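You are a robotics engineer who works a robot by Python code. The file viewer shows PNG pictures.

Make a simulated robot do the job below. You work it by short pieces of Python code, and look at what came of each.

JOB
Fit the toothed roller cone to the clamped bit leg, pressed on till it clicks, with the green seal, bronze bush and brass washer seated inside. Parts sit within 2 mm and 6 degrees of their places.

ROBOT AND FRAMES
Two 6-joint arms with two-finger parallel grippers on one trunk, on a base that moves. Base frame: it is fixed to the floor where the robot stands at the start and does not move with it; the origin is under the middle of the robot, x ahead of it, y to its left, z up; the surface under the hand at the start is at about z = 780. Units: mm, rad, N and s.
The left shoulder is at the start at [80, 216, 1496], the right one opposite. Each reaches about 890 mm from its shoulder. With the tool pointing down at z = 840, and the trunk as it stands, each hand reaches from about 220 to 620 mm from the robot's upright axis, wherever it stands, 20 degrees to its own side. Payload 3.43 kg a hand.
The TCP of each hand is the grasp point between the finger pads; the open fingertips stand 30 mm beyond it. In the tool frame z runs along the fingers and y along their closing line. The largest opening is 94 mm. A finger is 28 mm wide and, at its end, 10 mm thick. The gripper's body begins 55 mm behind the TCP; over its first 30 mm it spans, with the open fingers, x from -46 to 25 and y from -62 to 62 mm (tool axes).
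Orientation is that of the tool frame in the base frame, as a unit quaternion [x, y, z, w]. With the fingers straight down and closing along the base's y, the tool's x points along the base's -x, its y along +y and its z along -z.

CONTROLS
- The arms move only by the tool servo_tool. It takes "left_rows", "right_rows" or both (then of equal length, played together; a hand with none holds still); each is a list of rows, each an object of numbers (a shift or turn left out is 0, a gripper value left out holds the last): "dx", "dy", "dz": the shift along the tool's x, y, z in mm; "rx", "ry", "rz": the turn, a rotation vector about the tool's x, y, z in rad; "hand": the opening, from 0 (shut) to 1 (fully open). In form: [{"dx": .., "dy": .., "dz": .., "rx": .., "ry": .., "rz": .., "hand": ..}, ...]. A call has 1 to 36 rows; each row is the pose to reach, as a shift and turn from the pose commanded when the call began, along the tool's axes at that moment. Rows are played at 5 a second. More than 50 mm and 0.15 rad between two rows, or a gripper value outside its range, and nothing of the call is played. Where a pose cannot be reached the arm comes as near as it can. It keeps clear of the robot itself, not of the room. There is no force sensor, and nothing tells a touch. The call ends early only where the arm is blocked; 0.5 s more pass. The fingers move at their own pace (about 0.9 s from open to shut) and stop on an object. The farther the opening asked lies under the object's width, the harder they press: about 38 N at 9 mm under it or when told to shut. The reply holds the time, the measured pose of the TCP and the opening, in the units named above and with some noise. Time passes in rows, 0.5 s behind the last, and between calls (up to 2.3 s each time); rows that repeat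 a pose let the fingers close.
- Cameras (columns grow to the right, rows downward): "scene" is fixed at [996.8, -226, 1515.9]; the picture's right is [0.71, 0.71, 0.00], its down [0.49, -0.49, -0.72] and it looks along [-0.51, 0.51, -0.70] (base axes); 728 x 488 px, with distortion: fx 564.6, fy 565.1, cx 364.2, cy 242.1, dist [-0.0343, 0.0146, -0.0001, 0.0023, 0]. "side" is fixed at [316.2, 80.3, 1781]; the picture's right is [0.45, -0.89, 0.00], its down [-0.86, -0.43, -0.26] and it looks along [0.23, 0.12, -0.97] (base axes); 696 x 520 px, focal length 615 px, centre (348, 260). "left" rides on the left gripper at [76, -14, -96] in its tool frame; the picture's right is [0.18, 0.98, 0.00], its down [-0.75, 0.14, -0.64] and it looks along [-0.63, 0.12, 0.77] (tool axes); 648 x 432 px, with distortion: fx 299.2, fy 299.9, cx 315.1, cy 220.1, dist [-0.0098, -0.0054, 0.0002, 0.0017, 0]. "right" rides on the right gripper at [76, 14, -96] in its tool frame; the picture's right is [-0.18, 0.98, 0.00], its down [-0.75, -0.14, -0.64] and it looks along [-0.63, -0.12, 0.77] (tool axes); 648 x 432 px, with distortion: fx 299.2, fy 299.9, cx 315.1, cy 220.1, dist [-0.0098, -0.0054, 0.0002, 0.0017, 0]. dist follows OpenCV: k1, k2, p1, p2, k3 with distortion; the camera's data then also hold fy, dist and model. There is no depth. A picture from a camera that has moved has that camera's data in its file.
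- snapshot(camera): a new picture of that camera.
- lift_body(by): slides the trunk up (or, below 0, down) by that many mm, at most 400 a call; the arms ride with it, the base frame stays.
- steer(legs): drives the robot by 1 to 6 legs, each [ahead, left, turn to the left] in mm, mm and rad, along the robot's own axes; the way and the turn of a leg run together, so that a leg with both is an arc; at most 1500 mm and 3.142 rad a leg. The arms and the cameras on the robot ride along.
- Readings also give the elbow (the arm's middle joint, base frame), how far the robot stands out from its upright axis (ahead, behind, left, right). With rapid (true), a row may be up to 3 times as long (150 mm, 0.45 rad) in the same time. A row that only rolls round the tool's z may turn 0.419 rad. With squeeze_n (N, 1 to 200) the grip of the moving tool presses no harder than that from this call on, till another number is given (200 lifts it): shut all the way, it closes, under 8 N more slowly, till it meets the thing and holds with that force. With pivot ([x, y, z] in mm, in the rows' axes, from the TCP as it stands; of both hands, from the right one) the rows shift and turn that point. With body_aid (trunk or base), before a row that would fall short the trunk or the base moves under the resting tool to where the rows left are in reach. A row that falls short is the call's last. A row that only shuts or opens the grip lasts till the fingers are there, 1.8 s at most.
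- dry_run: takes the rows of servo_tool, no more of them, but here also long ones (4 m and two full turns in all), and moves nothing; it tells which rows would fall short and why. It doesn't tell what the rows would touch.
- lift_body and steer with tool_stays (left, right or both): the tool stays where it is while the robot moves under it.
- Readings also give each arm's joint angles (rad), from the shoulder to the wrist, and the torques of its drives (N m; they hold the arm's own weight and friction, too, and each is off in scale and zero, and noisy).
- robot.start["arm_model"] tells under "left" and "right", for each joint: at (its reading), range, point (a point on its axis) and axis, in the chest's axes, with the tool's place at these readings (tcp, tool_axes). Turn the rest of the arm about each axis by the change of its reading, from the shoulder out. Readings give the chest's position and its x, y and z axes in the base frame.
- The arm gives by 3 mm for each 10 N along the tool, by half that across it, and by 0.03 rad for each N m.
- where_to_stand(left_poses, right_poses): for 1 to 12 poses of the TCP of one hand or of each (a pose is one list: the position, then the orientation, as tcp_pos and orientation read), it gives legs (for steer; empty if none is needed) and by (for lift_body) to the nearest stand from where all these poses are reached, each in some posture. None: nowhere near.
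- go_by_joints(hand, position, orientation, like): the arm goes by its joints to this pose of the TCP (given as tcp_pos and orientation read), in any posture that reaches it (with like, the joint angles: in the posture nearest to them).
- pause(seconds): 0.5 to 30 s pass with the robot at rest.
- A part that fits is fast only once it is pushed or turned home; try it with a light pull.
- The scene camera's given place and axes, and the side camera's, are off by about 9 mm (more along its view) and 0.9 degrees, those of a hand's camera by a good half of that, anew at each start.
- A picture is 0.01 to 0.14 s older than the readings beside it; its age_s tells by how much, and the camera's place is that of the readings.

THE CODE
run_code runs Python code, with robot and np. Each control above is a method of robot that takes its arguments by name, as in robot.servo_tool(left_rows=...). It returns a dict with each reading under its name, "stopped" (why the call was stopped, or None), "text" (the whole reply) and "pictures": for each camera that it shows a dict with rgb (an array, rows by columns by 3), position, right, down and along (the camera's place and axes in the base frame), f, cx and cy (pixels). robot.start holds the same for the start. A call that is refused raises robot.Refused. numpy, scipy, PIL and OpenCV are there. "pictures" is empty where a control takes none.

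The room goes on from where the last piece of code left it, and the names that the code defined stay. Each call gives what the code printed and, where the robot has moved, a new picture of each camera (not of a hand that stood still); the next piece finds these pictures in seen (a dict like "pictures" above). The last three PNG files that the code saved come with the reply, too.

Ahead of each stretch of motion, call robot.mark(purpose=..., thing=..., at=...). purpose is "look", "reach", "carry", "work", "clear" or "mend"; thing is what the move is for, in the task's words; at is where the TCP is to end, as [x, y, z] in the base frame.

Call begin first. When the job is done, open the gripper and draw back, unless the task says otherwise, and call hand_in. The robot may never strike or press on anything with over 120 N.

Request:
begin()

```text
The code runs in /workdir/runs/start0.
clock: 0.0
left_tcp_pos: [550.8, 340.6, 999.1]
left_orientation: [0.0, 1.0, 0.0, 0.001]
left_opening: 94.0
left_joint angles: [0.26, 0.382, 0.0, 1.405, 0.0, -1.787, -0.26]
left_joint torques: [0.55, 15.56, -0.11, 5.97, -0.15, -0.18, 0.02]
left_elbow: [243.9, 260.7, 1172.0]
right_tcp_pos: [603.6, -81.8, 1109.0]
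right_orientation: [0.0, 1.0, 0.0, 0.0]
right_opening: 93.8
right_joint angles: [-0.251, 0.602, 0.0, 1.391, 0.0, -1.993, 0.251]
right_joint torques: [0.39, 17.3, 0.21, 6.83, 0.07, -0.2, -0.06]
right_elbow: [306.9, -157.1, 1216.3]
trunk travel left (down, up): [-827.0, 13.0]
robot x, y, heading: [-0.1, 1.6, -0.0]
stands out: [652.0, 332.0, 403.0, 304.0]
chest position: [1.3, 0.5, 1494.6]
chest axes: [[1.0, 0.0, -0.0003], [0.0, 1.0, -0.0001], [0.0003, 0.0001, 1.0]]
at 0 s; pictures: scene, right, left, side
```

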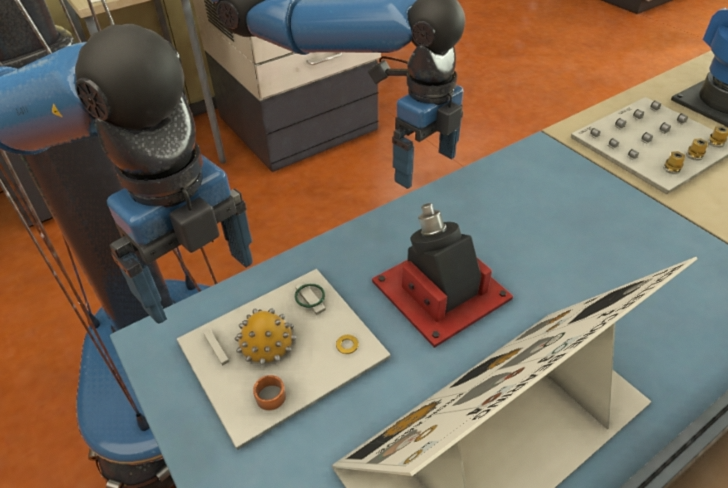

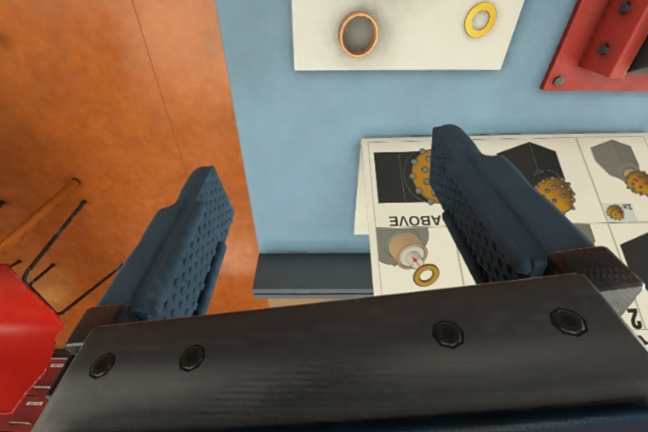

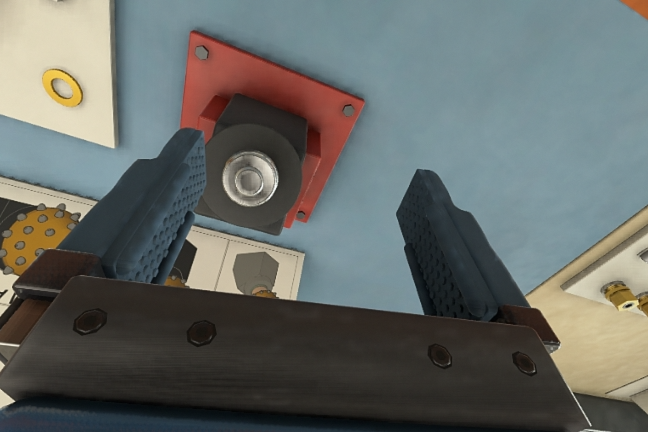

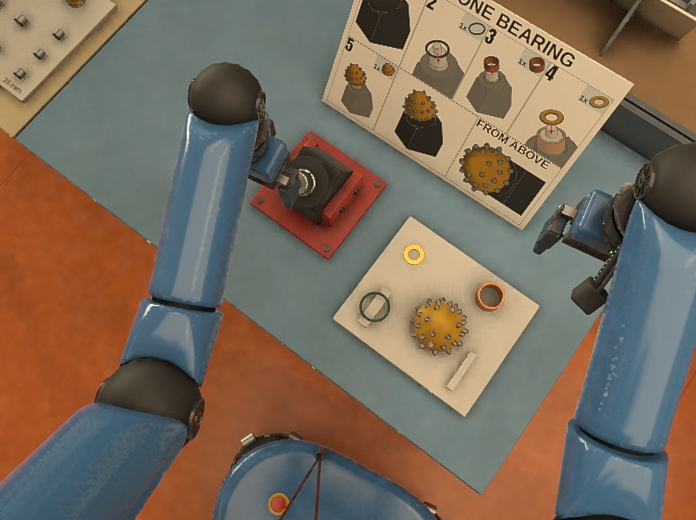

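```python
from PIL import Image
import cv2, os
print(os.getcwd())
print(robot.start.keys())
P=robot.start['pictures']
for k,v in P.items():
    print(k,{a:(b if a!='rgb' else b.shape) for a,b in v.items()})
    Image.fromarray(v['rgb']).save(f'start_{k}.png')
def crop(img,box,s,name):
    im=Image.fromarray(img).crop(box); im=im.resize((im.width*s,im.height*s),Image.BICUBIC); im.save(name)
crop(P['side']['rgb'],(310,0,640,240),4,'a.png')
crop(P['side']['rgb'],(320,200,550,430),5,'b.png')
crop(P['scene']['rgb'],(160,180,530,460),4,'c.png')
print(robot.start['arm_model'])
print(robot.start['text'])
```

```text
/workdir/runs/start0
dict_keys(['stopped', 'text', 'clock', 'left_tcp_pos', 'left_orientation', 'left_opening', 'left_joint angles', 'left_joint torques', 'left_elbow', 'right_tcp_pos', 'right_orientation', 'right_opening', 'right_joint angles', 'right_joint torques', 'right_elbow', 'trunk travel left (down, up)', 'robot x, y, heading', 'stands out', 'chest position', 'chest axes', 'pictures', 'arm_model'])
scene {'position': array([ 996.8, -226. , 1515.9]), 'right': array([0.7063, 0.7079, 0.    ]), 'down': array([ 0.493 , -0.4919, -0.7176]), 'along': array([-0.508 ,  0.5068, -0.6964]), 'f': 564.6, 'cx': 364.2, 'cy': 242.1, 'fy': 565.1, 'dist': array([-0.0343,  0.0146, -0.0001,  0.0023,  0.    ]), 'model': 'radial', 'age_s': 0.046, 'rgb': (488, 728, 3)}
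right {'position': array([ 526.7,  -67. , 1204. ]), 'right': array([1.854e-01, 9.827e-01, 1.000e-04]), 'down': array([ 0.7533, -0.1423,  0.6422]), 'along': array([ 0.6311, -0.1189, -0.7666]), 'f': 299.2, 'cx': 315.1, 'cy': 220.1, 'fy': 299.9, 'dist': array([-0.0098, -0.0054,  0.0002,  0.0017,  0.    ]), 'model': 'radial', 'age_s': 0.018, 'rgb': (432, 648, 3)}
left {'position': array([ 475.7,  326.3, 1096.1]), 'right': array([-1.834e-01,  9.830e-01,  8.000e-04]), 'down': array([0.7544, 0.1403, 0.6412]), 'along': array([ 0.6301,  0.1182, -0.7674]), 'f': 299.2, 'cx': 315.1, 'cy': 220.1, 'fy': 299.9, 'dist': array([-0.0098, -0.0054,  0.0002,  0.0017,  0.    ]), 'model': 'radial', 'age_s': 0.038, 'rgb': (432, 648, 3)}
side {'position': array([ 316.2,   80.3, 1781. ]), 'right': array([ 0.4489, -0.8936,  0.    ]), 'down': array([-0.8632, -0.4337, -0.2586]), 'along': array([ 0.2311,  0.1161, -0.966 ]), 'f': 615.1, 'cx': 348.0, 'cy': 260.0, 'age_s': 0.039, 'rgb': (520, 696, 3)}
{'left': {'at': [0.2597, 0.3824, 0.0, 1.40412, 0.0, -1.78652, -0.2597], 'range': [[-1.8675, 1.8675], [-1.15192, 2.16421], [0.0, 0.0], [0.03491, 2.56563], [-2.86234, 2.86234], [-2.00713, 2.00713], [-3.00197, 3.00197]], 'point': [[79.6, 215.5, 102.1], [79.6, 215.5, 0.2], [118.8, 226.0, -100.6], [243.6, 259.1, -322.2], [347.2, 286.6, -336.5], [551.0, 340.8, -290.2], [551.0, 340.8, -360.2]], 'axis': [[-0.0003, -0.0001, 1.0], [0.2568, -0.9665, 0.0], [0.0, 0.0, 0.0], [0.2568, -0.9665, 0.0], [-0.944, -0.2508, -0.2144], [0.2568, -0.9665, 0.0], [-0.0003, -0.0001, 1.0]], 'slides': [False, False, False, False, False, False, False], 'tcp': [551.1, 340.8, -495.2], 'tool_axes': [[-1.0, 0.0, -0.0003], [0.0, 1.0, 0.0001], [0.0003, 0.0001, -1.0]]}, 'right': {'at': [-0.25098, 0.60161, 0.0, 1.39103, 0.0, -1.99264, 0.25115],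 'range': [[-1.8675, 1.8675], [-1.15192, 2.16421], [0.0, 0.0], [0.03491, 2.56563], [-2.86234, 2.86234], [-2.00713, 2.00713], [-3.00197, 3.00197]], 'point': [[79.6, -215.7, 102.1], [79.6, -215.7, 0.2], [139.2, -200.4, -89.4], [307.9, -157.2, -277.6], [412.4, -130.4, -269.7], [603.2, -81.5, -181.2], [603.2, -81.5, -251.2]], 'axis': [[0.0003, 0.0001, -1.0], [0.2484, -0.9687, 0.0], [0.0, 0.0, 0.0], [0.2484, -0.9687, 0.0], [0.8836, 0.2266, 0.4097], [0.2484, -0.9687, 0.0001], [0.0003, 0.0, -1.0]], 'slides': [False, False, False, False, False, False, False], 'tcp': [603.3, -81.5, -386.2], 'tool_axes': [[-1.0, 0.0001, -0.0003], [0.0001, 1.0, 0.0], [0.0003, 0.0, -1.0]]}}
clock: 0.0
left_tcp_pos: [550.8, 340.6, 999.1]
left_orientation: [0.0, 1.0, 0.0, 0.001]
left_opening: 94.0
left_joint angles: [0.26, 0.382, 0.0, 1.405, 0.0, -1.787, -0.26]
left_joint torques: [0.55, 15.56, -0.11, 5.97, -0.15, -0.18, 0.02]
left_elbow: [243.9, 260.7, 1172.0]
right_tcp_pos: [603.6, -81.8, 1109.0]
right_orientation: [0.0, 1.0, 0.0, 0.0]
right_opening: 93.8
right_joint angles: [-0.251, 0.602, 0.0, 1.391, 0.0, -1.993, 0.251]
right_joint torques: [0.39, 17.3, 0.21, 6.83, 0.07, -0.2, -0.06]
right_elbow: [306.9, -157.1, 1216.3]
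trunk travel left (down, up): [-827.0, 13.0]
robot x, y, heading: [-0.1, 1.6, -0.0]
stands out: [652.0, 332.0, 403.0, 304.0]
chest position: [1.3, 0.5, 1494.6]
chest axes: [[1.0, 0.0, -0.0003], [0.0, 1.0, -0.0001], [0.0003, 0.0001, 1.0]]
at 0 s; pictures: a.png, b.png, c.png
```

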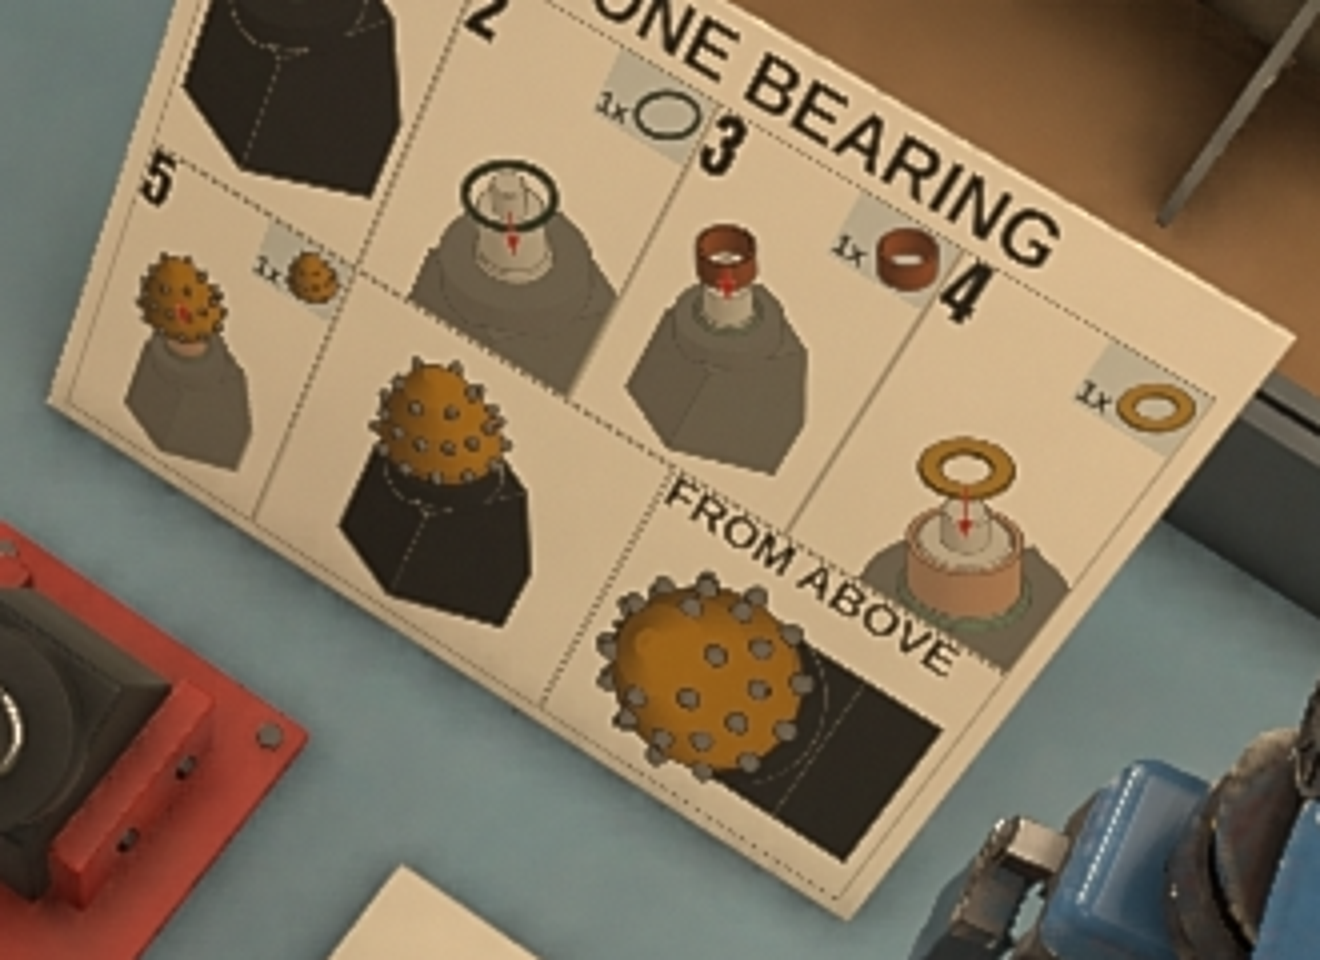

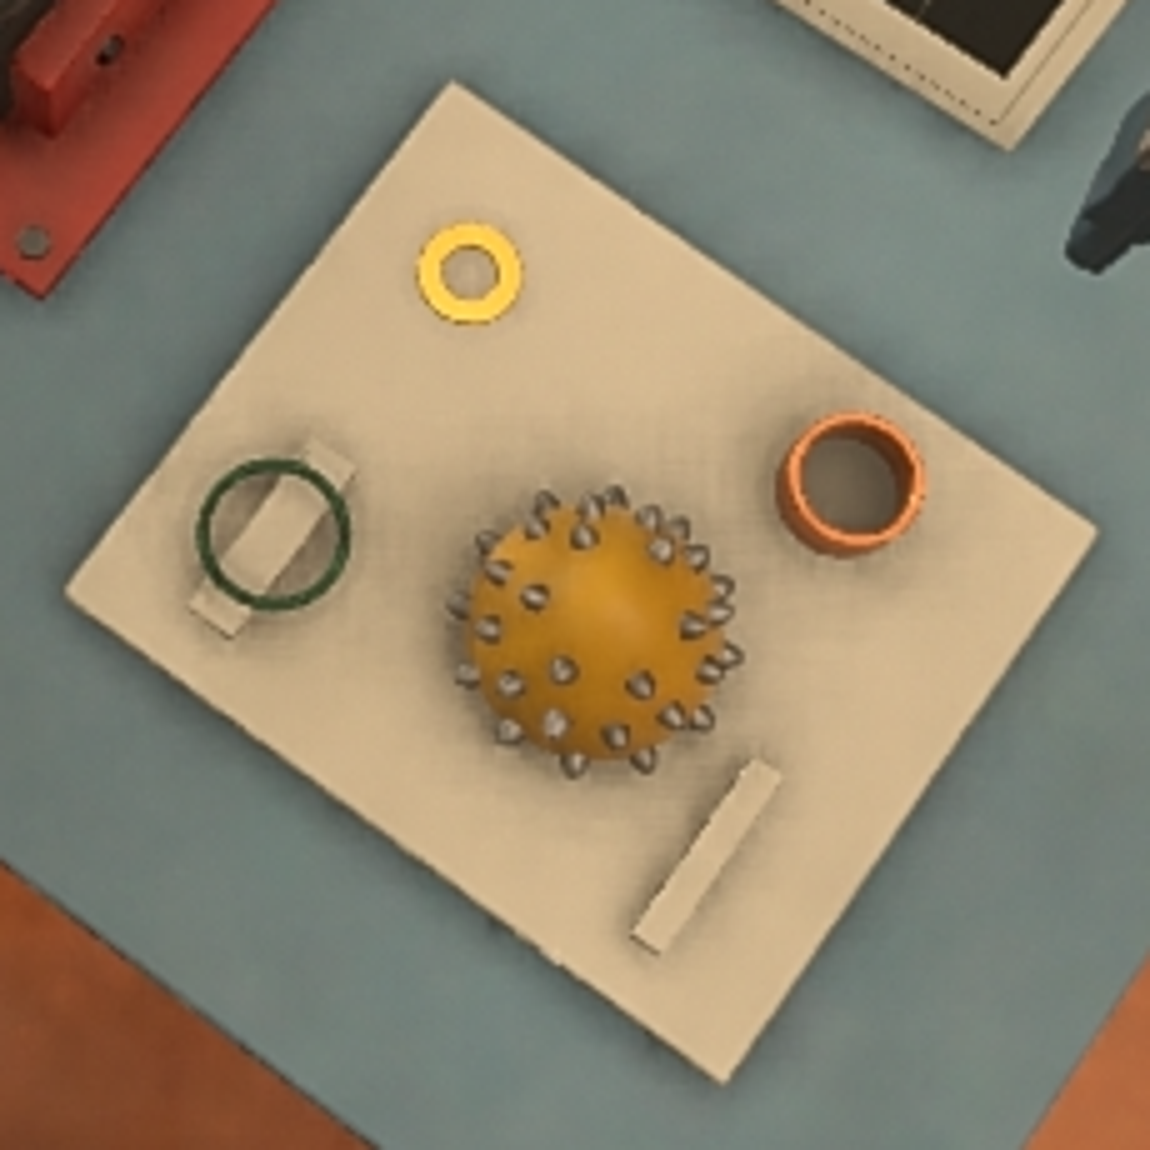

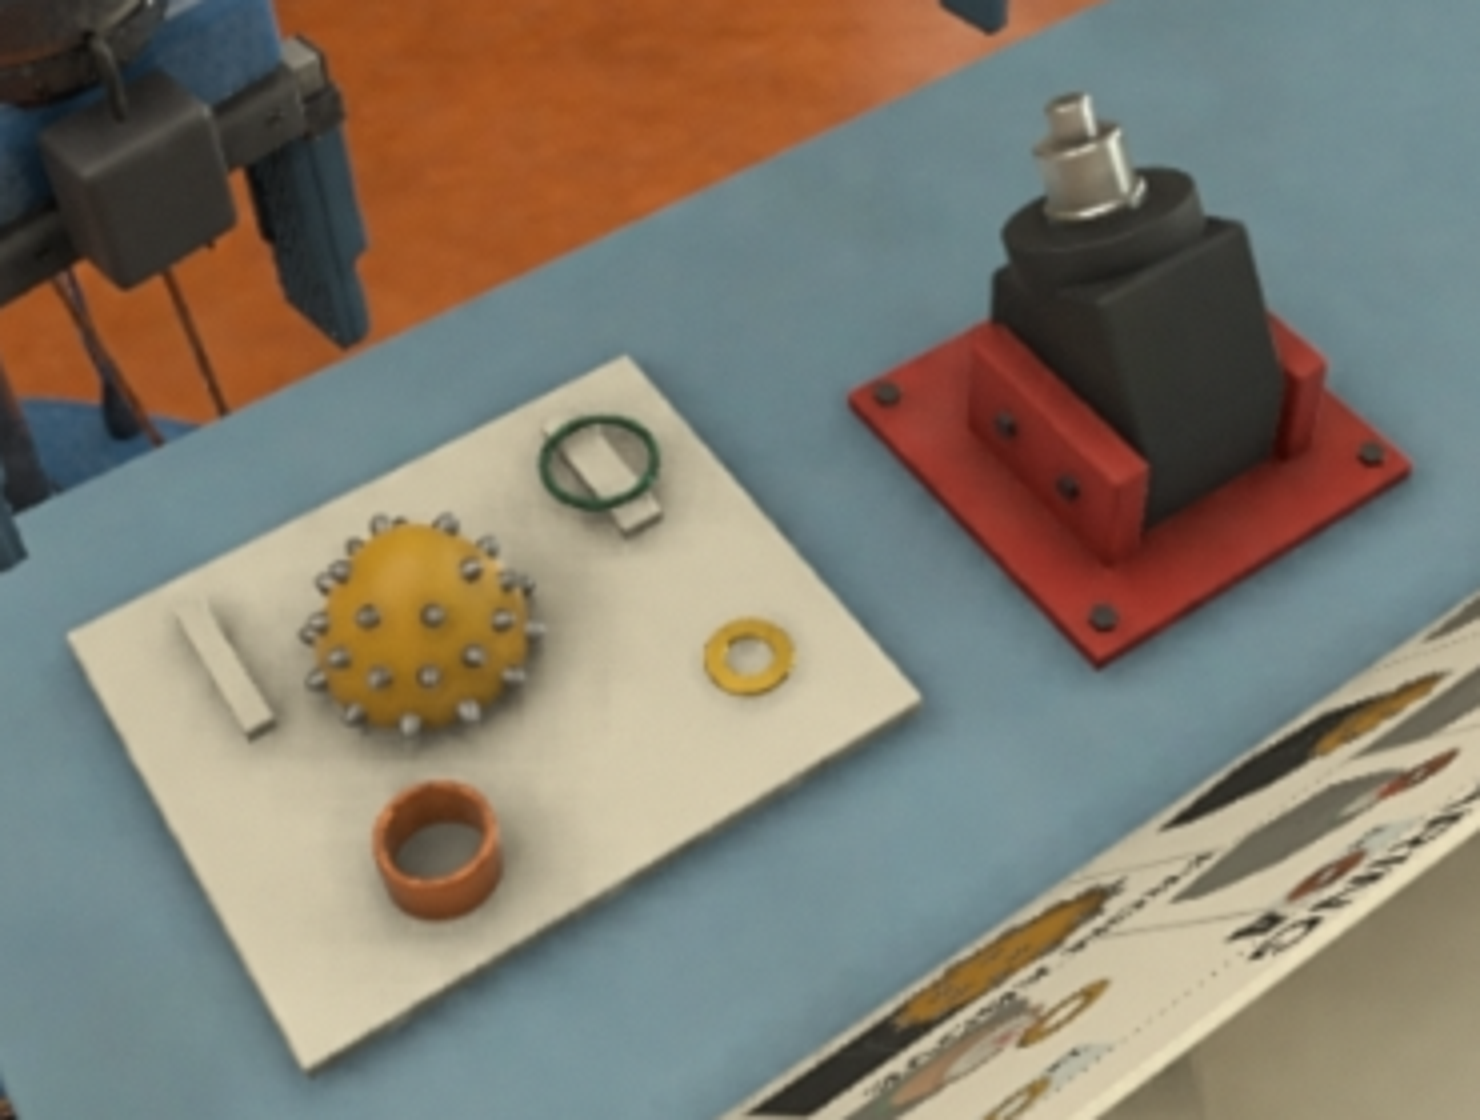

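```python
crop(P['scene']['rgb'],(390,190,490,290),10,'a.png')
crop(P['left']['rgb'],(170,20,380,250),5,'b.png')
crop(P['side']['rgb'],(240,120,400,270),7,'c.png')
```

```text
at 0 s; pictures: a.png, b.png, c.png
```

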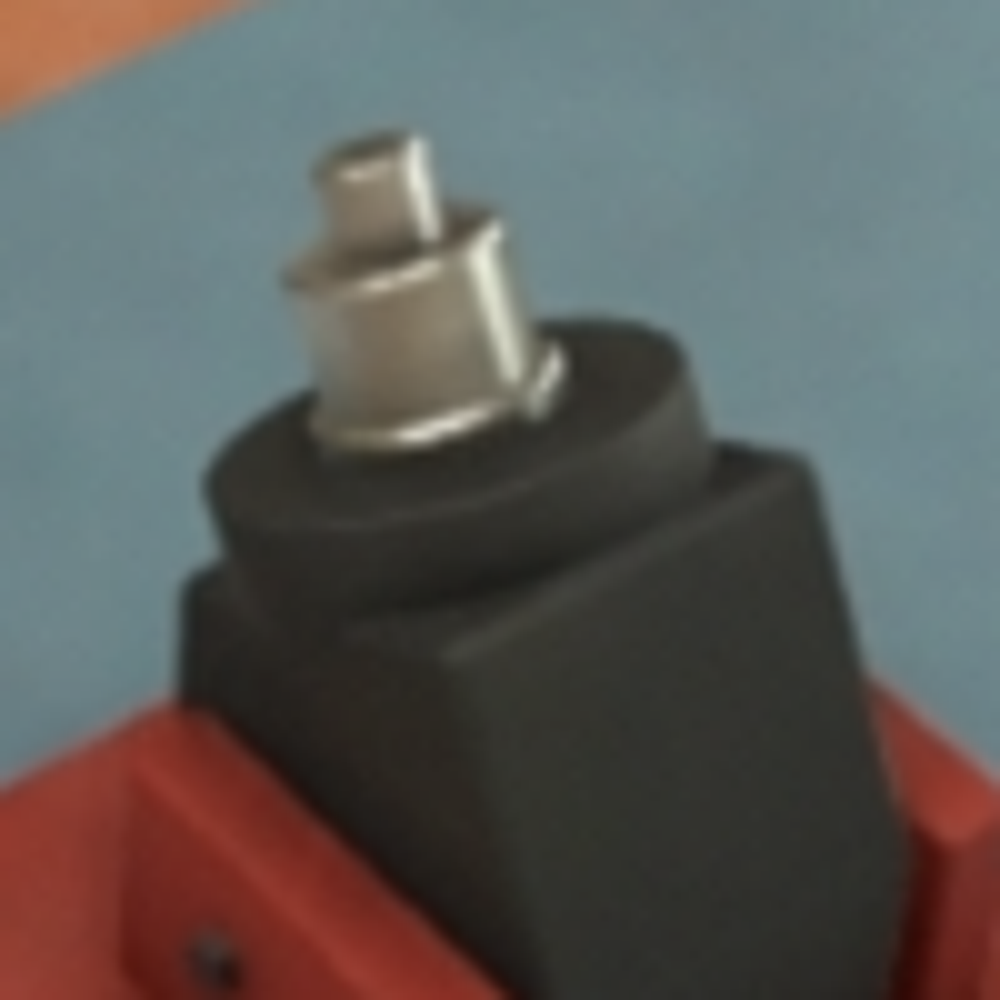

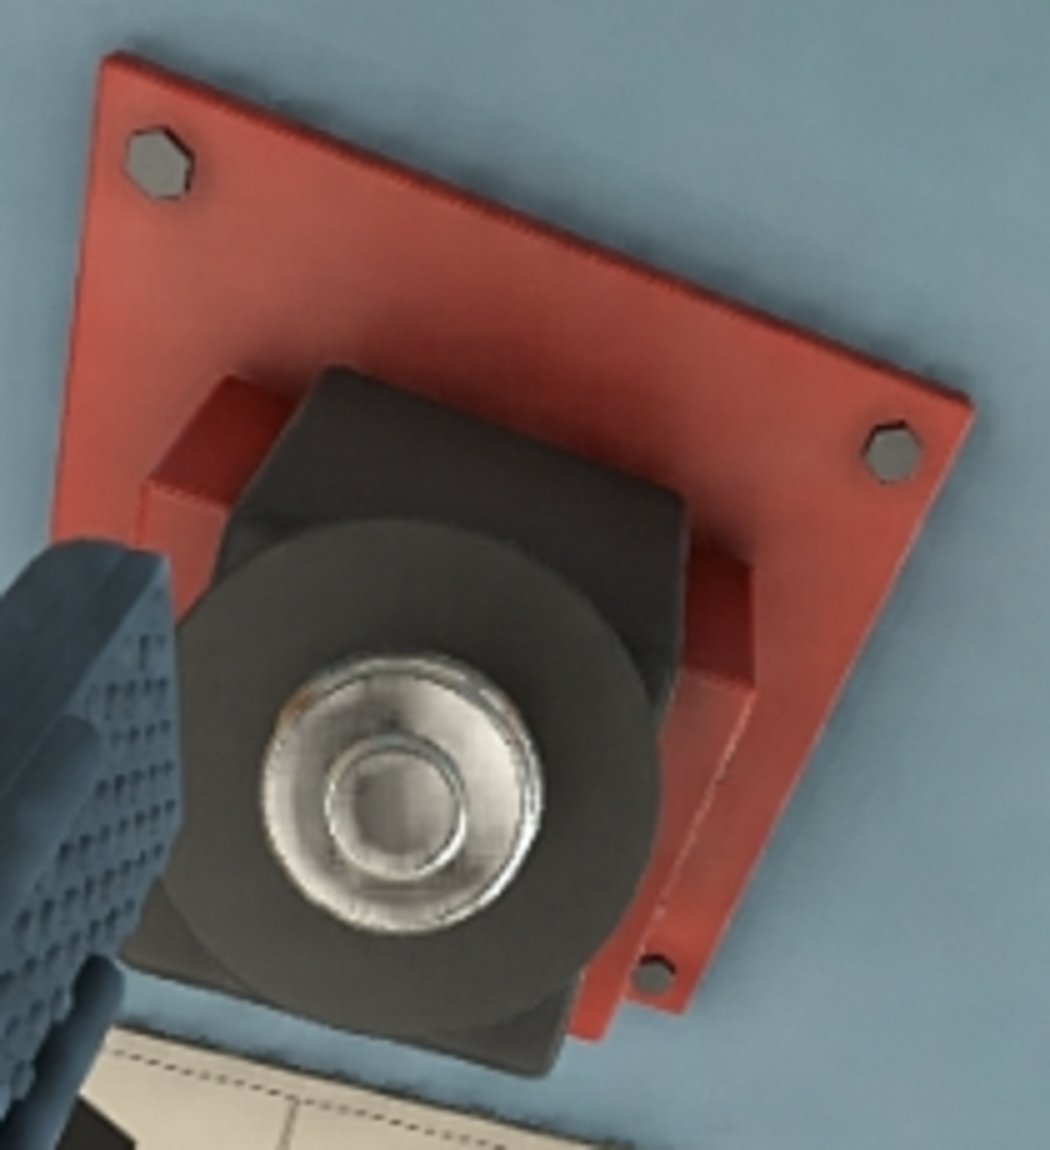

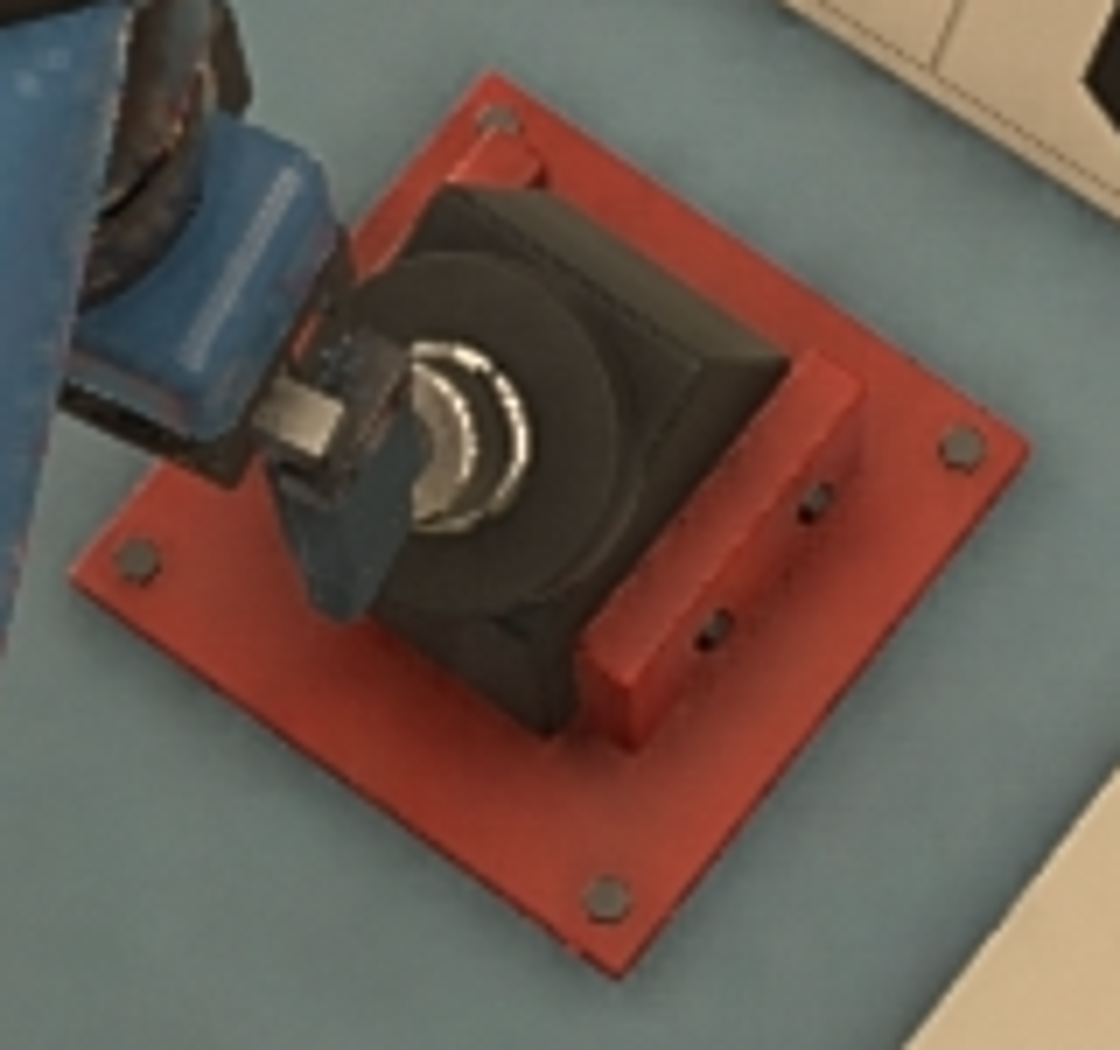

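```python
from scipy.spatial.transform import Rotation as Rot
from scipy.optimize import least_squares
from PIL import ImageDraw
np.set_printoptions(precision=3,suppress=True,linewidth=160)
def camR(c): 
    M=np.array([c['right'],c['down'],c['along']]).T
    U,_,Vt=np.linalg.svd(M); return U@Vt
def proj(c,X,R=None,p=None):
    R=camR(c) if R is None else R; p=np.array(c['position']) if p is None else p
    Y=(np.atleast_2d(X)-p)@R
    x=Y[:,0]/Y[:,2]; y=Y[:,1]/Y[:,2]
    if 'dist' in c:
        k1,k2,p1,p2,k3=c['dist']; r2=x*x+y*y; f=1+k1*r2+k2*r2**2+k3*r2**3
        x,y=x*f+2*p1*x*y+p2*(r2+2*x*x), y*f+p1*(r2+2*y*y)+2*p2*x*y
    return np.c_[c['f']*x+c['cx'], c.get('fy',c['f'])*y+c['cy']]
def ray(c,uv,R=None):
    R=camR(c) if R is None else R
    K=np.array([[c['f'],0,c['cx']],[0,c.get('fy',c['f']),c['cy']],[0,0,1.]])
    n=cv2.undistortPoints(np.array(uv,float).reshape(-1,1,2),K,np.array(c.get('dist',np.zeros(5)),float)).reshape(-1,2)
    d=np.c_[n,np.ones(len(n))]@R.T
    return d/np.linalg.norm(d,axis=1)[:,None]
def onz(c,uv,z):
    d=ray(c,uv); p=np.array(c['position']); return p+d*((z-p[2])/d[:,2])[:,None]
def tri(obs):
    A=np.zeros((3,3)); b=np.zeros(3)
    for c,uv in obs:
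        d=ray(c,uv)[0]; M=np.eye(3)-np.outer(d,d); A+=M; b+=M@np.array(c['position'])
    X=np.linalg.solve(A,b); return X,[ (proj(c,X)[0]-uv).round(1) for c,uv in obs]
def gcrop(img,box,s,name,step=10,pts=None,gain=1.0):
    a=np.clip(img.astype(float)*gain,0,255).astype(np.uint8)
    im=Image.fromarray(a).crop(box); im=im.resize((im.width*s,im.height*s),Image.BICUBIC)
    d=ImageDraw.Draw(im)
    if step:
        for x in range((box[0]//step+1)*step,box[2],step):
            d.line([((x-box[0])*s,0),((x-box[0])*s,8)],fill=(255,255,0)); d.text(((x-box[0])*s+2,8),str(x),fill=(255,255,0))
        for y in range((box[1]//step+1)*step,box[3],step):
            d.line([(0,(y-box[1])*s),(8,(y-box[1])*s)],fill=(255,255,0)); d.text((10,(y-box[1])*s-5),str(y),fill=(255,255,0))
    if pts is not None:
        for u,v in pts:
            x,y=(u-box[0])*s,(v-box[1])*s; d.ellipse([x-1.2,y-1.2,x+1.2,y+1.2],fill=(255,0,255))
    if name: im.save(name)
    return im
gcrop(P['right']['rgb'],(280,0,648,110),4,'a.png')
gcrop(P['left']['rgb'],(0,0,140,170),6,'b.png')
gcrop(P['scene']['rgb'],(365,250,525,355),8,'c.png')
```

```text
at 0 s; pictures: a.png, b.png, c.png
```

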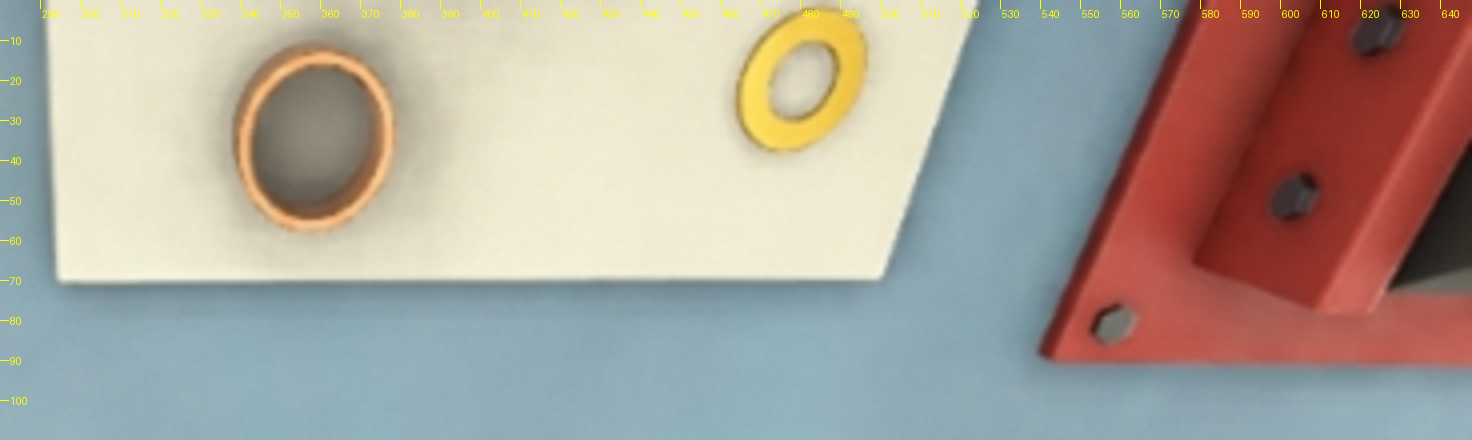

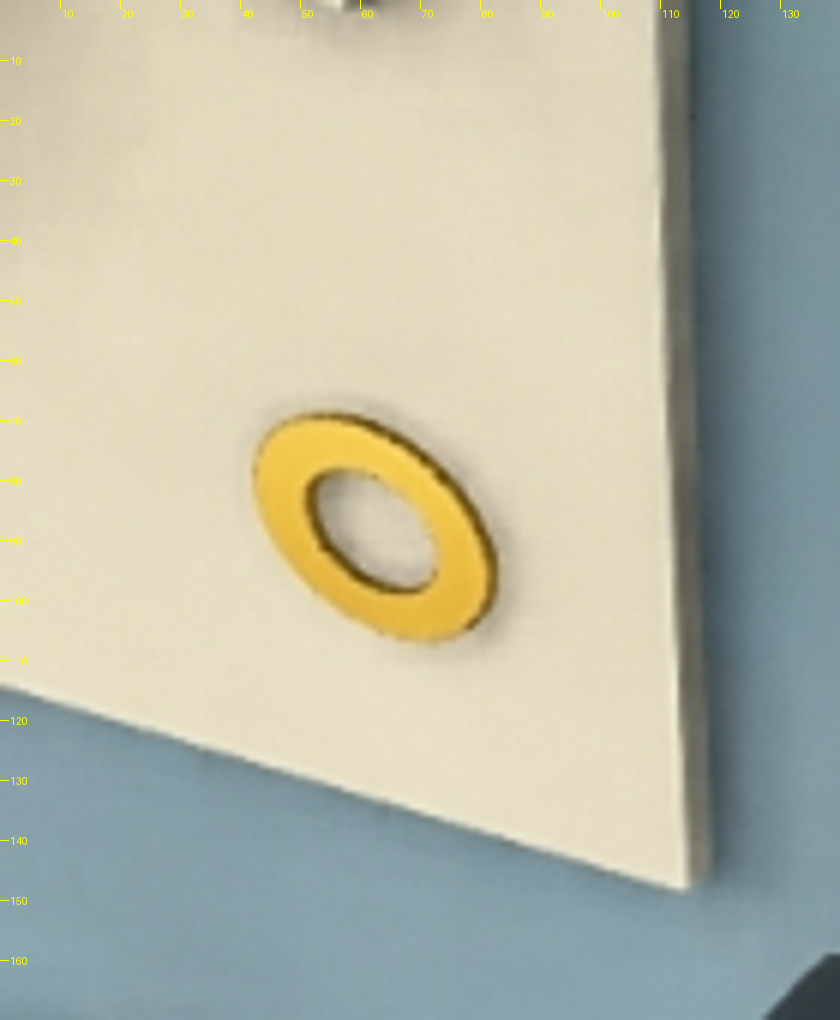

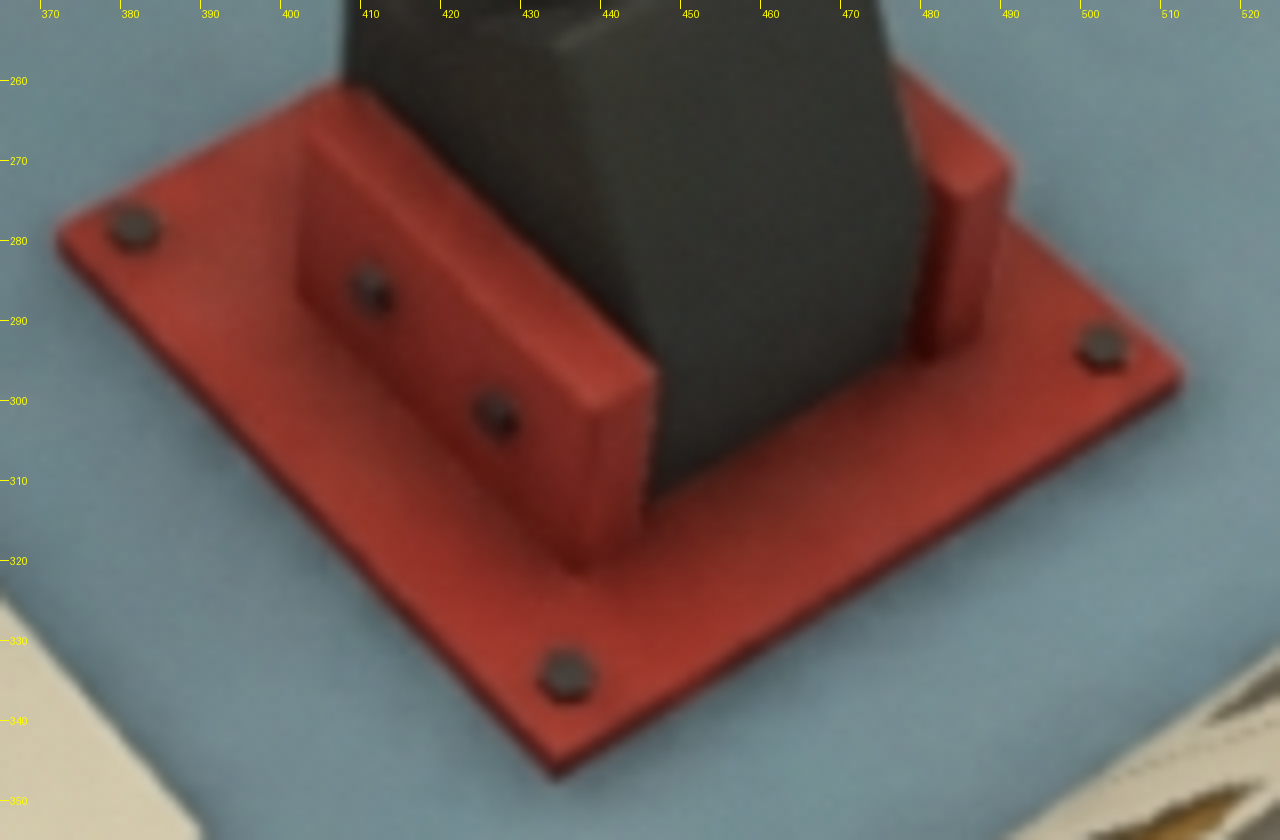

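```python
obs0={
'scene':dict(bNR=(381.75,278.5),bFR=(435.75,334.0),bFL=(502.75,293.25),tNL=(316.5,268.75),tFL=(390.25,354),tFR=(237,447),tNR=(177,338.5),washer=(347.5,343.75),bush=(269.25,388),seal=(310,295.5),pin=(427,205.5),sh=(429.3,214.8),boss=(434.7,232.5)),
'side':dict(bNL=(259.7,200.3),bNR=(326.7,248.3),bFR=(377.4,184.1),bFL=(311.1,137.1),tFL=(410.6,216),tFR=(540,305.6),tNR=(464.8,416.4),tNL=(333,318),washer=(414,254.6),bush=(491.2,296),seal=(374.8,306.8)),
'left':dict(bNR=(201.6,52.6),bNL=(348.4,110.6),bFL=(300.8,215.0),tFL=(114.8,148.3),washer=(62,88.3),pin=(249.2,181),sh=(250,180),boss=(251.6,175)),
'right':dict(bFR=(558.7,81.0),tFR=(294.5,70.5),tFL=(500.5,69.75),washer=(480.75,20),bush=(358.75,35.25))}
names=sorted({n for o in obs0.values() for n in o})
X0={}
for n in names:
    X,e=tri([(P[k],o[n]) for k,o in obs0.items() if n in o]); X0[n]=X; print(n,X,e)
cams=list(obs0)
def adj(c,d):
    c2=dict(c); R=camR(c); R2=R@Rot.from_rotvec(d[3:]).as_matrix()
    c2['position']=np.array(c['position'])+R@d[:3]; c2['right'],c2['down'],c2['along']=R2.T; return c2
def res(x):
    r=[]; pts=dict(zip(names,x[24:].reshape(-1,3)))
    for i,k in enumerate(cams):
        d=x[6*i:6*i+6]; c=adj(P[k],d); s=1 if k in('scene','side') else .55
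        r+=list(d[:3]/(np.array([5,5,8])*s))+list(d[3:]/(0.009*s))
        for n,uv in obs0[k].items(): r+=list((proj(c,pts[n])[0]-uv)/0.4)
    for g in (['bNR','bNL','bFR','bFL'],['tNR','tNL','tFR','tFL']):
        z=np.array([pts[n][2] for n in g]); r+=list((z-z.mean())/0.2)
    return np.array(r)
s=least_squares(res,np.r_[np.zeros(24),np.concatenate([X0[n] for n in names])])
print(s.cost,s.x[:24].reshape(4,6))
X1=dict(zip(names,s.x[24:].reshape(-1,3)))
for n in names: print(n,X1[n])
C1={k:adj(P[k],s.x[6*i:6*i+6]) for i,k in enumerate(cams)}
a=X1['pin']-X1['boss']; print(a,np.linalg.norm(a),np.degrees(np.arccos(a[2]/np.linalg.norm(a))),np.degrees(np.arctan2(-a[1],-a[0])))
d=X1['bFR']-X1['bNR']+X1['bFL']-X1['bNL']; print(d/2,np.degrees(np.arctan2(d[1],d[0])))
```

```text
bFL [721.237 358.474 800.572] [array([-6.2,  3.2]), array([-1.4, -1.3]), array([3.7, 5.3])]
bFR [694.919 221.16  797.926] [array([-5.3,  2. ]), array([-3.6, -2.2]), array([-0.2,  3.6])]
bNL [577.717 380.133 793.816] [array([0. , 0.8]), array([0.3, 1.3])]
bNR [553.73  242.665 802.228] [array([-6.5,  0.8]), array([-1.9, -1.8]), array([5.1, 8.6])]
boss [608.191 307.416 900.953] [array([-5.5,  1.6]), array([7.9, 9. ])]
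bush [595.817 -28.1   815.468] [array([-6.5,  1.6]), array([-4.3, -1.4]), array([1.6, 4.9])]
pin [586.002 310.944 941.683] [array([-5.1,  1.6]), array([ 9. , 10.2])]
seal [502.796 130.722 806.715] [array([-4.5,  1.4]), array([-2.8, -3.9])]
sh [593.804 309.383 928.376] [array([-4.9,  1.5]), array([8. , 9.1])]
tFL [666.375 143.092 797.91 ] [array([-7.6,  0.8]), array([-2.7, -0.6]), array([5.4, 5.5]), array([-0.7,  2.8])]
tFR [ 623.285 -108.823  791.926] [array([-7.1,  1.9]), array([-4.1, -1.1]), array([2.6, 4. ])]
tNL [457.953 183.631 796.953] [array([-4.3,  1.4]), array([-2.7, -4. ])]
tNR [411.938 -69.123 793.501] [array([-5.2,  1.2]), array([-3.6, -4. ])]
washer [607.003 109.424 800.906] [array([-7.9, -0. ]), array([-2.8, -0.8]), array([7. , 6.3]), array([-0.5,  4. ])]
8.872002261790254 [[-5.259 -1.27   1.939 -0.003 -0.01   0.013]
 [-0.682 -1.767  1.946 -0.004 -0.002  0.004]
 [ 1.558  0.984 -0.169 -0.003  0.002 -0.003]
 [-1.151  0.169  2.75  -0.001 -0.    -0.002]]
bFL [716.012 355.241 800.927]
bFR [689.532 214.432 800.909]
bNL [575.423 380.396 800.919]
bNR [549.769 239.94  800.925]
boss [603.561 303.064 900.297]
bush [591.215 -32.224 820.651]
pin [581.58  306.95  941.127]
seal [495.682 126.003 808.109]
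sh [589.526 305.561 927.936]
tFL [663.531 140.062 797.799]
tFR [ 618.188 -112.192  797.792]
tNL [451.002 178.906 797.816]
tNR [404.881 -73.113 797.787]
washer [604.322 106.243 800.971]
[-21.981   3.887  40.83 ] 46.533178199921004 28.6658129805615 -10.027575572663281
[140.176 -25.332  -0.004] -10.24358861966546
at 0 s; pictures: none, as the robot has not moved
```

```python
AM=robot.start['arm_model']
def fk(side,q):
    m=AM[side]; R=np.array(m['tool_axes']).T; p=np.array(m['tcp'],float)
    for i in range(6,-1,-1):
        a=np.array(m['axis'][i]); 
        if np.linalg.norm(a)<.5: continue
        Ri=Rot.from_rotvec(a/np.linalg.norm(a)*(q[i]-m['at'][i])).as_matrix(); c=np.array(m['point'][i])
        p=Ri@(p-c)+c; R=Ri@R
    return p,R
def ik(side,p,R,chest,q0=None):
    m=AM[side]; idx=[0,1,3,4,5,6]; q0=np.array(m['at'] if q0 is None else q0,float)
    lo=np.array(m['range'])[idx,0]; hi=np.array(m['range'])[idx,1]
    def f(x):
        q=np.zeros(7); q[idx]=x; pp,RR=fk(side,q)
        return np.r_[pp+chest-p,200*Rot.from_matrix(RR@R.T).as_rotvec()]
    s=least_squares(f,np.clip(q0[idx],lo+1e-4,hi-1e-4),bounds=(lo,hi)); q=np.zeros(7); q[idx]=s.x
    return q,np.linalg.norm(s.fun)
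Rd=np.diag([-1.,1,-1])
def Rz(d): return Rot.from_euler('z',d,degrees=True).as_matrix()
def Ry(d): return Rot.from_euler('y',d,degrees=True).as_matrix()
Rpin=Rz(-10.2)@Ry(-30)@Rd
print(Rpin)
cone=tri([(C1['side'],(440,326)),(C1['scene'],(265.5,337))]); print(cone)
poses={'seal':([496,126,836],Rz(-10)@Rd),'sealup':([496,126,920],Rz(-10)@Rd),'bush':([591,-32,835],Rz(-20)@Rd),'bushup':([591,-32,920],Rz(-20)@Rd),'washer':([604,106,828],Rz(-10)@Rd),'cone':([497,20,835],Rz(-10)@Rd),'coneup':([497,20,920],Rz(-10)@Rd),
'pin':(X1['boss']-Rpin[:,2]*30,Rpin),'pinup':(X1['boss']-Rpin[:,2]*130,Rpin)}
for dz in (-80,-110,-140,-170):
    print(dz)
    for n,(p,R) in poses.items():
        q,e=ik('left',np.array(p,float),R,np.array([0,0,1495+dz])); print('  ',n,q,round(e,1))
```

```text
[[-0.852  0.177  0.492]
 [ 0.153  0.984 -0.089]
 [-0.5    0.    -0.866]]
(array([512.994,  20.588, 813.596]), [array([-0.2, -0.2]), array([-0.3,  0.1])])
-80
   seal [-0.212  0.197  0.     1.408  0.    -1.605  0.037] 0.0
   sealup [-0.212  0.208  0.     1.656  0.    -1.865  0.037] 0.0
   bush [-0.451  0.795  0.     0.411  0.    -1.206  0.102] 0.0
   bushup [-0.451  0.652  0.     0.957  0.    -1.61   0.102] 0.0
   washer [-0.206  0.591  0.     0.772  0.    -1.362  0.031] 0.0
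   cone [-0.438  0.304  0.     1.256  0.    -1.56   0.264] 0.0
   coneup [-0.438  0.305  0.     1.52   0.    -1.826  0.264] 0.0
   pin [ 0.259  0.19   0.     1.614  0.22  -1.328 -0.438] 0.0
   pinup [ 0.316  0.135  0.     1.968  0.24  -1.631 -0.421] 0.0
-110
   seal [-0.212  0.194  0.     1.506  0.    -1.7    0.037] 0.0
   sealup [-0.212  0.227  0.     1.728  0.    -1.954  0.037] 0.0
   bush [-0.451  0.7    0.     0.694  0.    -1.395  0.102] 0.0
   bushup [-0.451  0.649  0.     1.057  0.    -1.706  0.102] 0.0
   washer [-0.206  0.555  0.     0.931  0.    -1.486  0.031] 0.0
   cone [-0.438  0.296  0.     1.361  0.    -1.657  0.264] 0.0
   coneup [-0.438  0.321  0.     1.593  0.    -1.914  0.264] 0.0
   pin [ 0.259  0.204  0.     1.691  0.216 -1.416 -0.419] 0.0
   pinup [ 0.316  0.172  0.     2.024  0.242 -1.721 -0.399] 0.0
-140
   seal [-0.212  0.199  0.     1.593  0.    -1.792  0.037] 0.0
   sealup [-0.212  0.237  0.     1.798  0.    -2.007  0.037] 7.1
   bush [-0.451  0.665  0.     0.855  0.    -1.52   0.102] 0.0
   bushup [-0.451  0.655  0.     1.139  0.    -1.795  0.102] 0.0
   washer [-0.206  0.537  0.     1.056  0.    -1.593  0.031] 0.0
   cone [-0.438  0.298  0.     1.452  0.    -1.75   0.264] 0.0
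   coneup [-0.438  0.343  0.     1.657  0.    -2.     0.264] 0.0
   pin [ 0.259  0.224  0.     1.76   0.214 -1.504 -0.399] 0.0
   pinup [ 0.316  0.217  0.     2.072  0.246 -1.811 -0.376] 0.0
-170
   seal [-0.212  0.211  0.     1.671  0.    -1.883  0.037] 0.0
   sealup [-0.212  0.229  0.     1.875  0.    -2.007  0.037] 24.2
   bush [-0.451  0.651  0.     0.976  0.    -1.626  0.102] 0.0
   bushup [-0.451  0.67   0.     1.207  0.    -1.878  0.102] 0.0
   washer [-0.206  0.533  0.     1.157  0.    -1.69   0.032] 0.0
   cone [-0.438  0.307  0.     1.533  0.    -1.841  0.264] 0.0
   coneup [-0.438  0.34   0.     1.729  0.    -2.007  0.264] 16.1
   pin [ 0.259  0.252  0.     1.82   0.213 -1.59  -0.381] 0.0
   pinup [ 0.316  0.269  0.     2.112  0.253 -1.901 -0.352] 0.0
at 0 s; pictures: none, as the robot has not moved
```

```python
def tpose(r,side='left'): return np.array(r[side+'_tcp_pos'],float),Rot.from_quat(r[side+'_orientation']).as_matrix()
def shot(cam,n=6):
    rs=[robot.snapshot(camera=cam) for i in range(n)]
    cs=[r['pictures'][cam] for r in rs]; c=dict(cs[-1])
    c['img']=np.mean([x['rgb'].astype(np.float32) for x in cs],0); c['rgb']=np.clip(c['img']+.5,0,255).astype(np.uint8)
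    for k in ('position','right','down','along'): c[k]=np.mean([x[k] for x in cs],0)
    c['sd']=np.std([x['position'] for x in cs],0)
    for side in ('left','right'):
        c[side+'_p']=np.mean([r[side+'_tcp_pos'] for r in rs],0)
        c[side+'_R']=Rot.from_quat([r[side+'_orientation'] for r in rs]).mean().as_matrix()
    c['psd']=np.std([r['left_tcp_pos'] for r in rs],0)
    c['open']=np.mean([r['left_opening'] for r in rs]); c['q']=np.mean([r['left_joint angles'] for r in rs],0); c['tau']=np.mean([r['left_joint torques'] for r in rs],0)
    c['clock']=rs[-1]['clock']
    return c
S={}
for k in ('left','right','scene','side'):
    S[k+'0']=c=shot(k,8); print(k,c['position'],c['sd'],c['left_p'],c['psd'],c['open'],c['clock'])
c=S['left0']; print((c['position']-c['left_p'])@c['left_R'], c['left_R'].T@camR(c))
gcrop(S['left0']['rgb'],(195,115,315,240),9,'a.png',gain=1.3)
gcrop(S['scene0']['rgb'],(225,270,365,420),8,'b.png')
gcrop(S['side0']['rgb'],(350,235,515,365),8,'c.png')
```

```text
Traceback (most recent call last):
  File "code6", line 18, in <module>
    S[k+'0']=c=shot(k,8); print(k,c['position'],c['sd'],c['left_p'],c['psd'],c['open'],c['clock'])
               ~~~~^^^^^
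  File "code6", line 10, in shot
    c[side+'_p']=np.mean([r[side+'_tcp_pos'] for r in rs],0)
                          ~^^^^^^^^^^^^^^^^^
KeyError: 'left_tcp_pos'
at 0 s; pictures: none, as the robot has not moved
```

```python
r=robot.snapshot(camera='left'); print(r.keys(), r['text'])
for i in range(4):
    c=robot.snapshot(camera='left')['pictures']['left']; print(c['position'],c['right'],c['along'],c['age_s'],c['rgb'][100,100])
print([a for a in dir(robot) if not a.startswith('_')])
```

```text
dict_keys(['stopped', 'text', 'taken', 'pictures']) taken
[ 475.7  326.3 1096.1] [-0.183  0.983  0.001] [ 0.63   0.118 -0.767] 0.038 [226 218 190]
[ 475.7  326.3 1096.1] [-0.183  0.983  0.001] [ 0.63   0.118 -0.767] 0.038 [254 254 225]
[ 475.7  326.3 1096.1] [-0.183  0.983  0.001] [ 0.63   0.118 -0.767] 0.038 [244 236 206]
[ 475.7  326.3 1096.1] [-0.183  0.983  0.001] [ 0.63   0.118 -0.767] 0.038 [248 239 209]
['Refused', 'start']
at 0 s; pictures: none, as the robot has not moved
```

```python
last=robot.start
def shot(cam,n=6):
    cs=[robot.snapshot(camera=cam)['pictures'][cam] for i in range(n)]; c=dict(cs[-1])
    c['img']=np.mean([x['rgb'].astype(np.float32) for x in cs],0); c['rgb']=np.clip(c['img']+.5,0,255).astype(np.uint8)
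    c['read']={k:v for k,v in last.items() if k not in('pictures','text','arm_model')}
    return c
S={}
for k in ('left','right','scene','side'):
    S[k+'0']=c=shot(k,8)
c=S['left0']; p,R=tpose(last); print((c['position']-p)@R, R.T@camR(c))
gcrop(S['left0']['rgb'],(195,115,315,240),9,'a.png',gain=1.3)
gcrop(S['scene0']['rgb'],(225,270,365,420),8,'b.png')
gcrop(S['side0']['rgb'],(350,235,515,365),8,'c.png')
```

```text
[ 74.906 -14.3   -97.15 ] [[ 0.183 -0.756 -0.629]
 [ 0.983  0.14   0.118]
 [-0.001 -0.64   0.769]]
at 0 s; pictures: a.png, b.png, c.png
```

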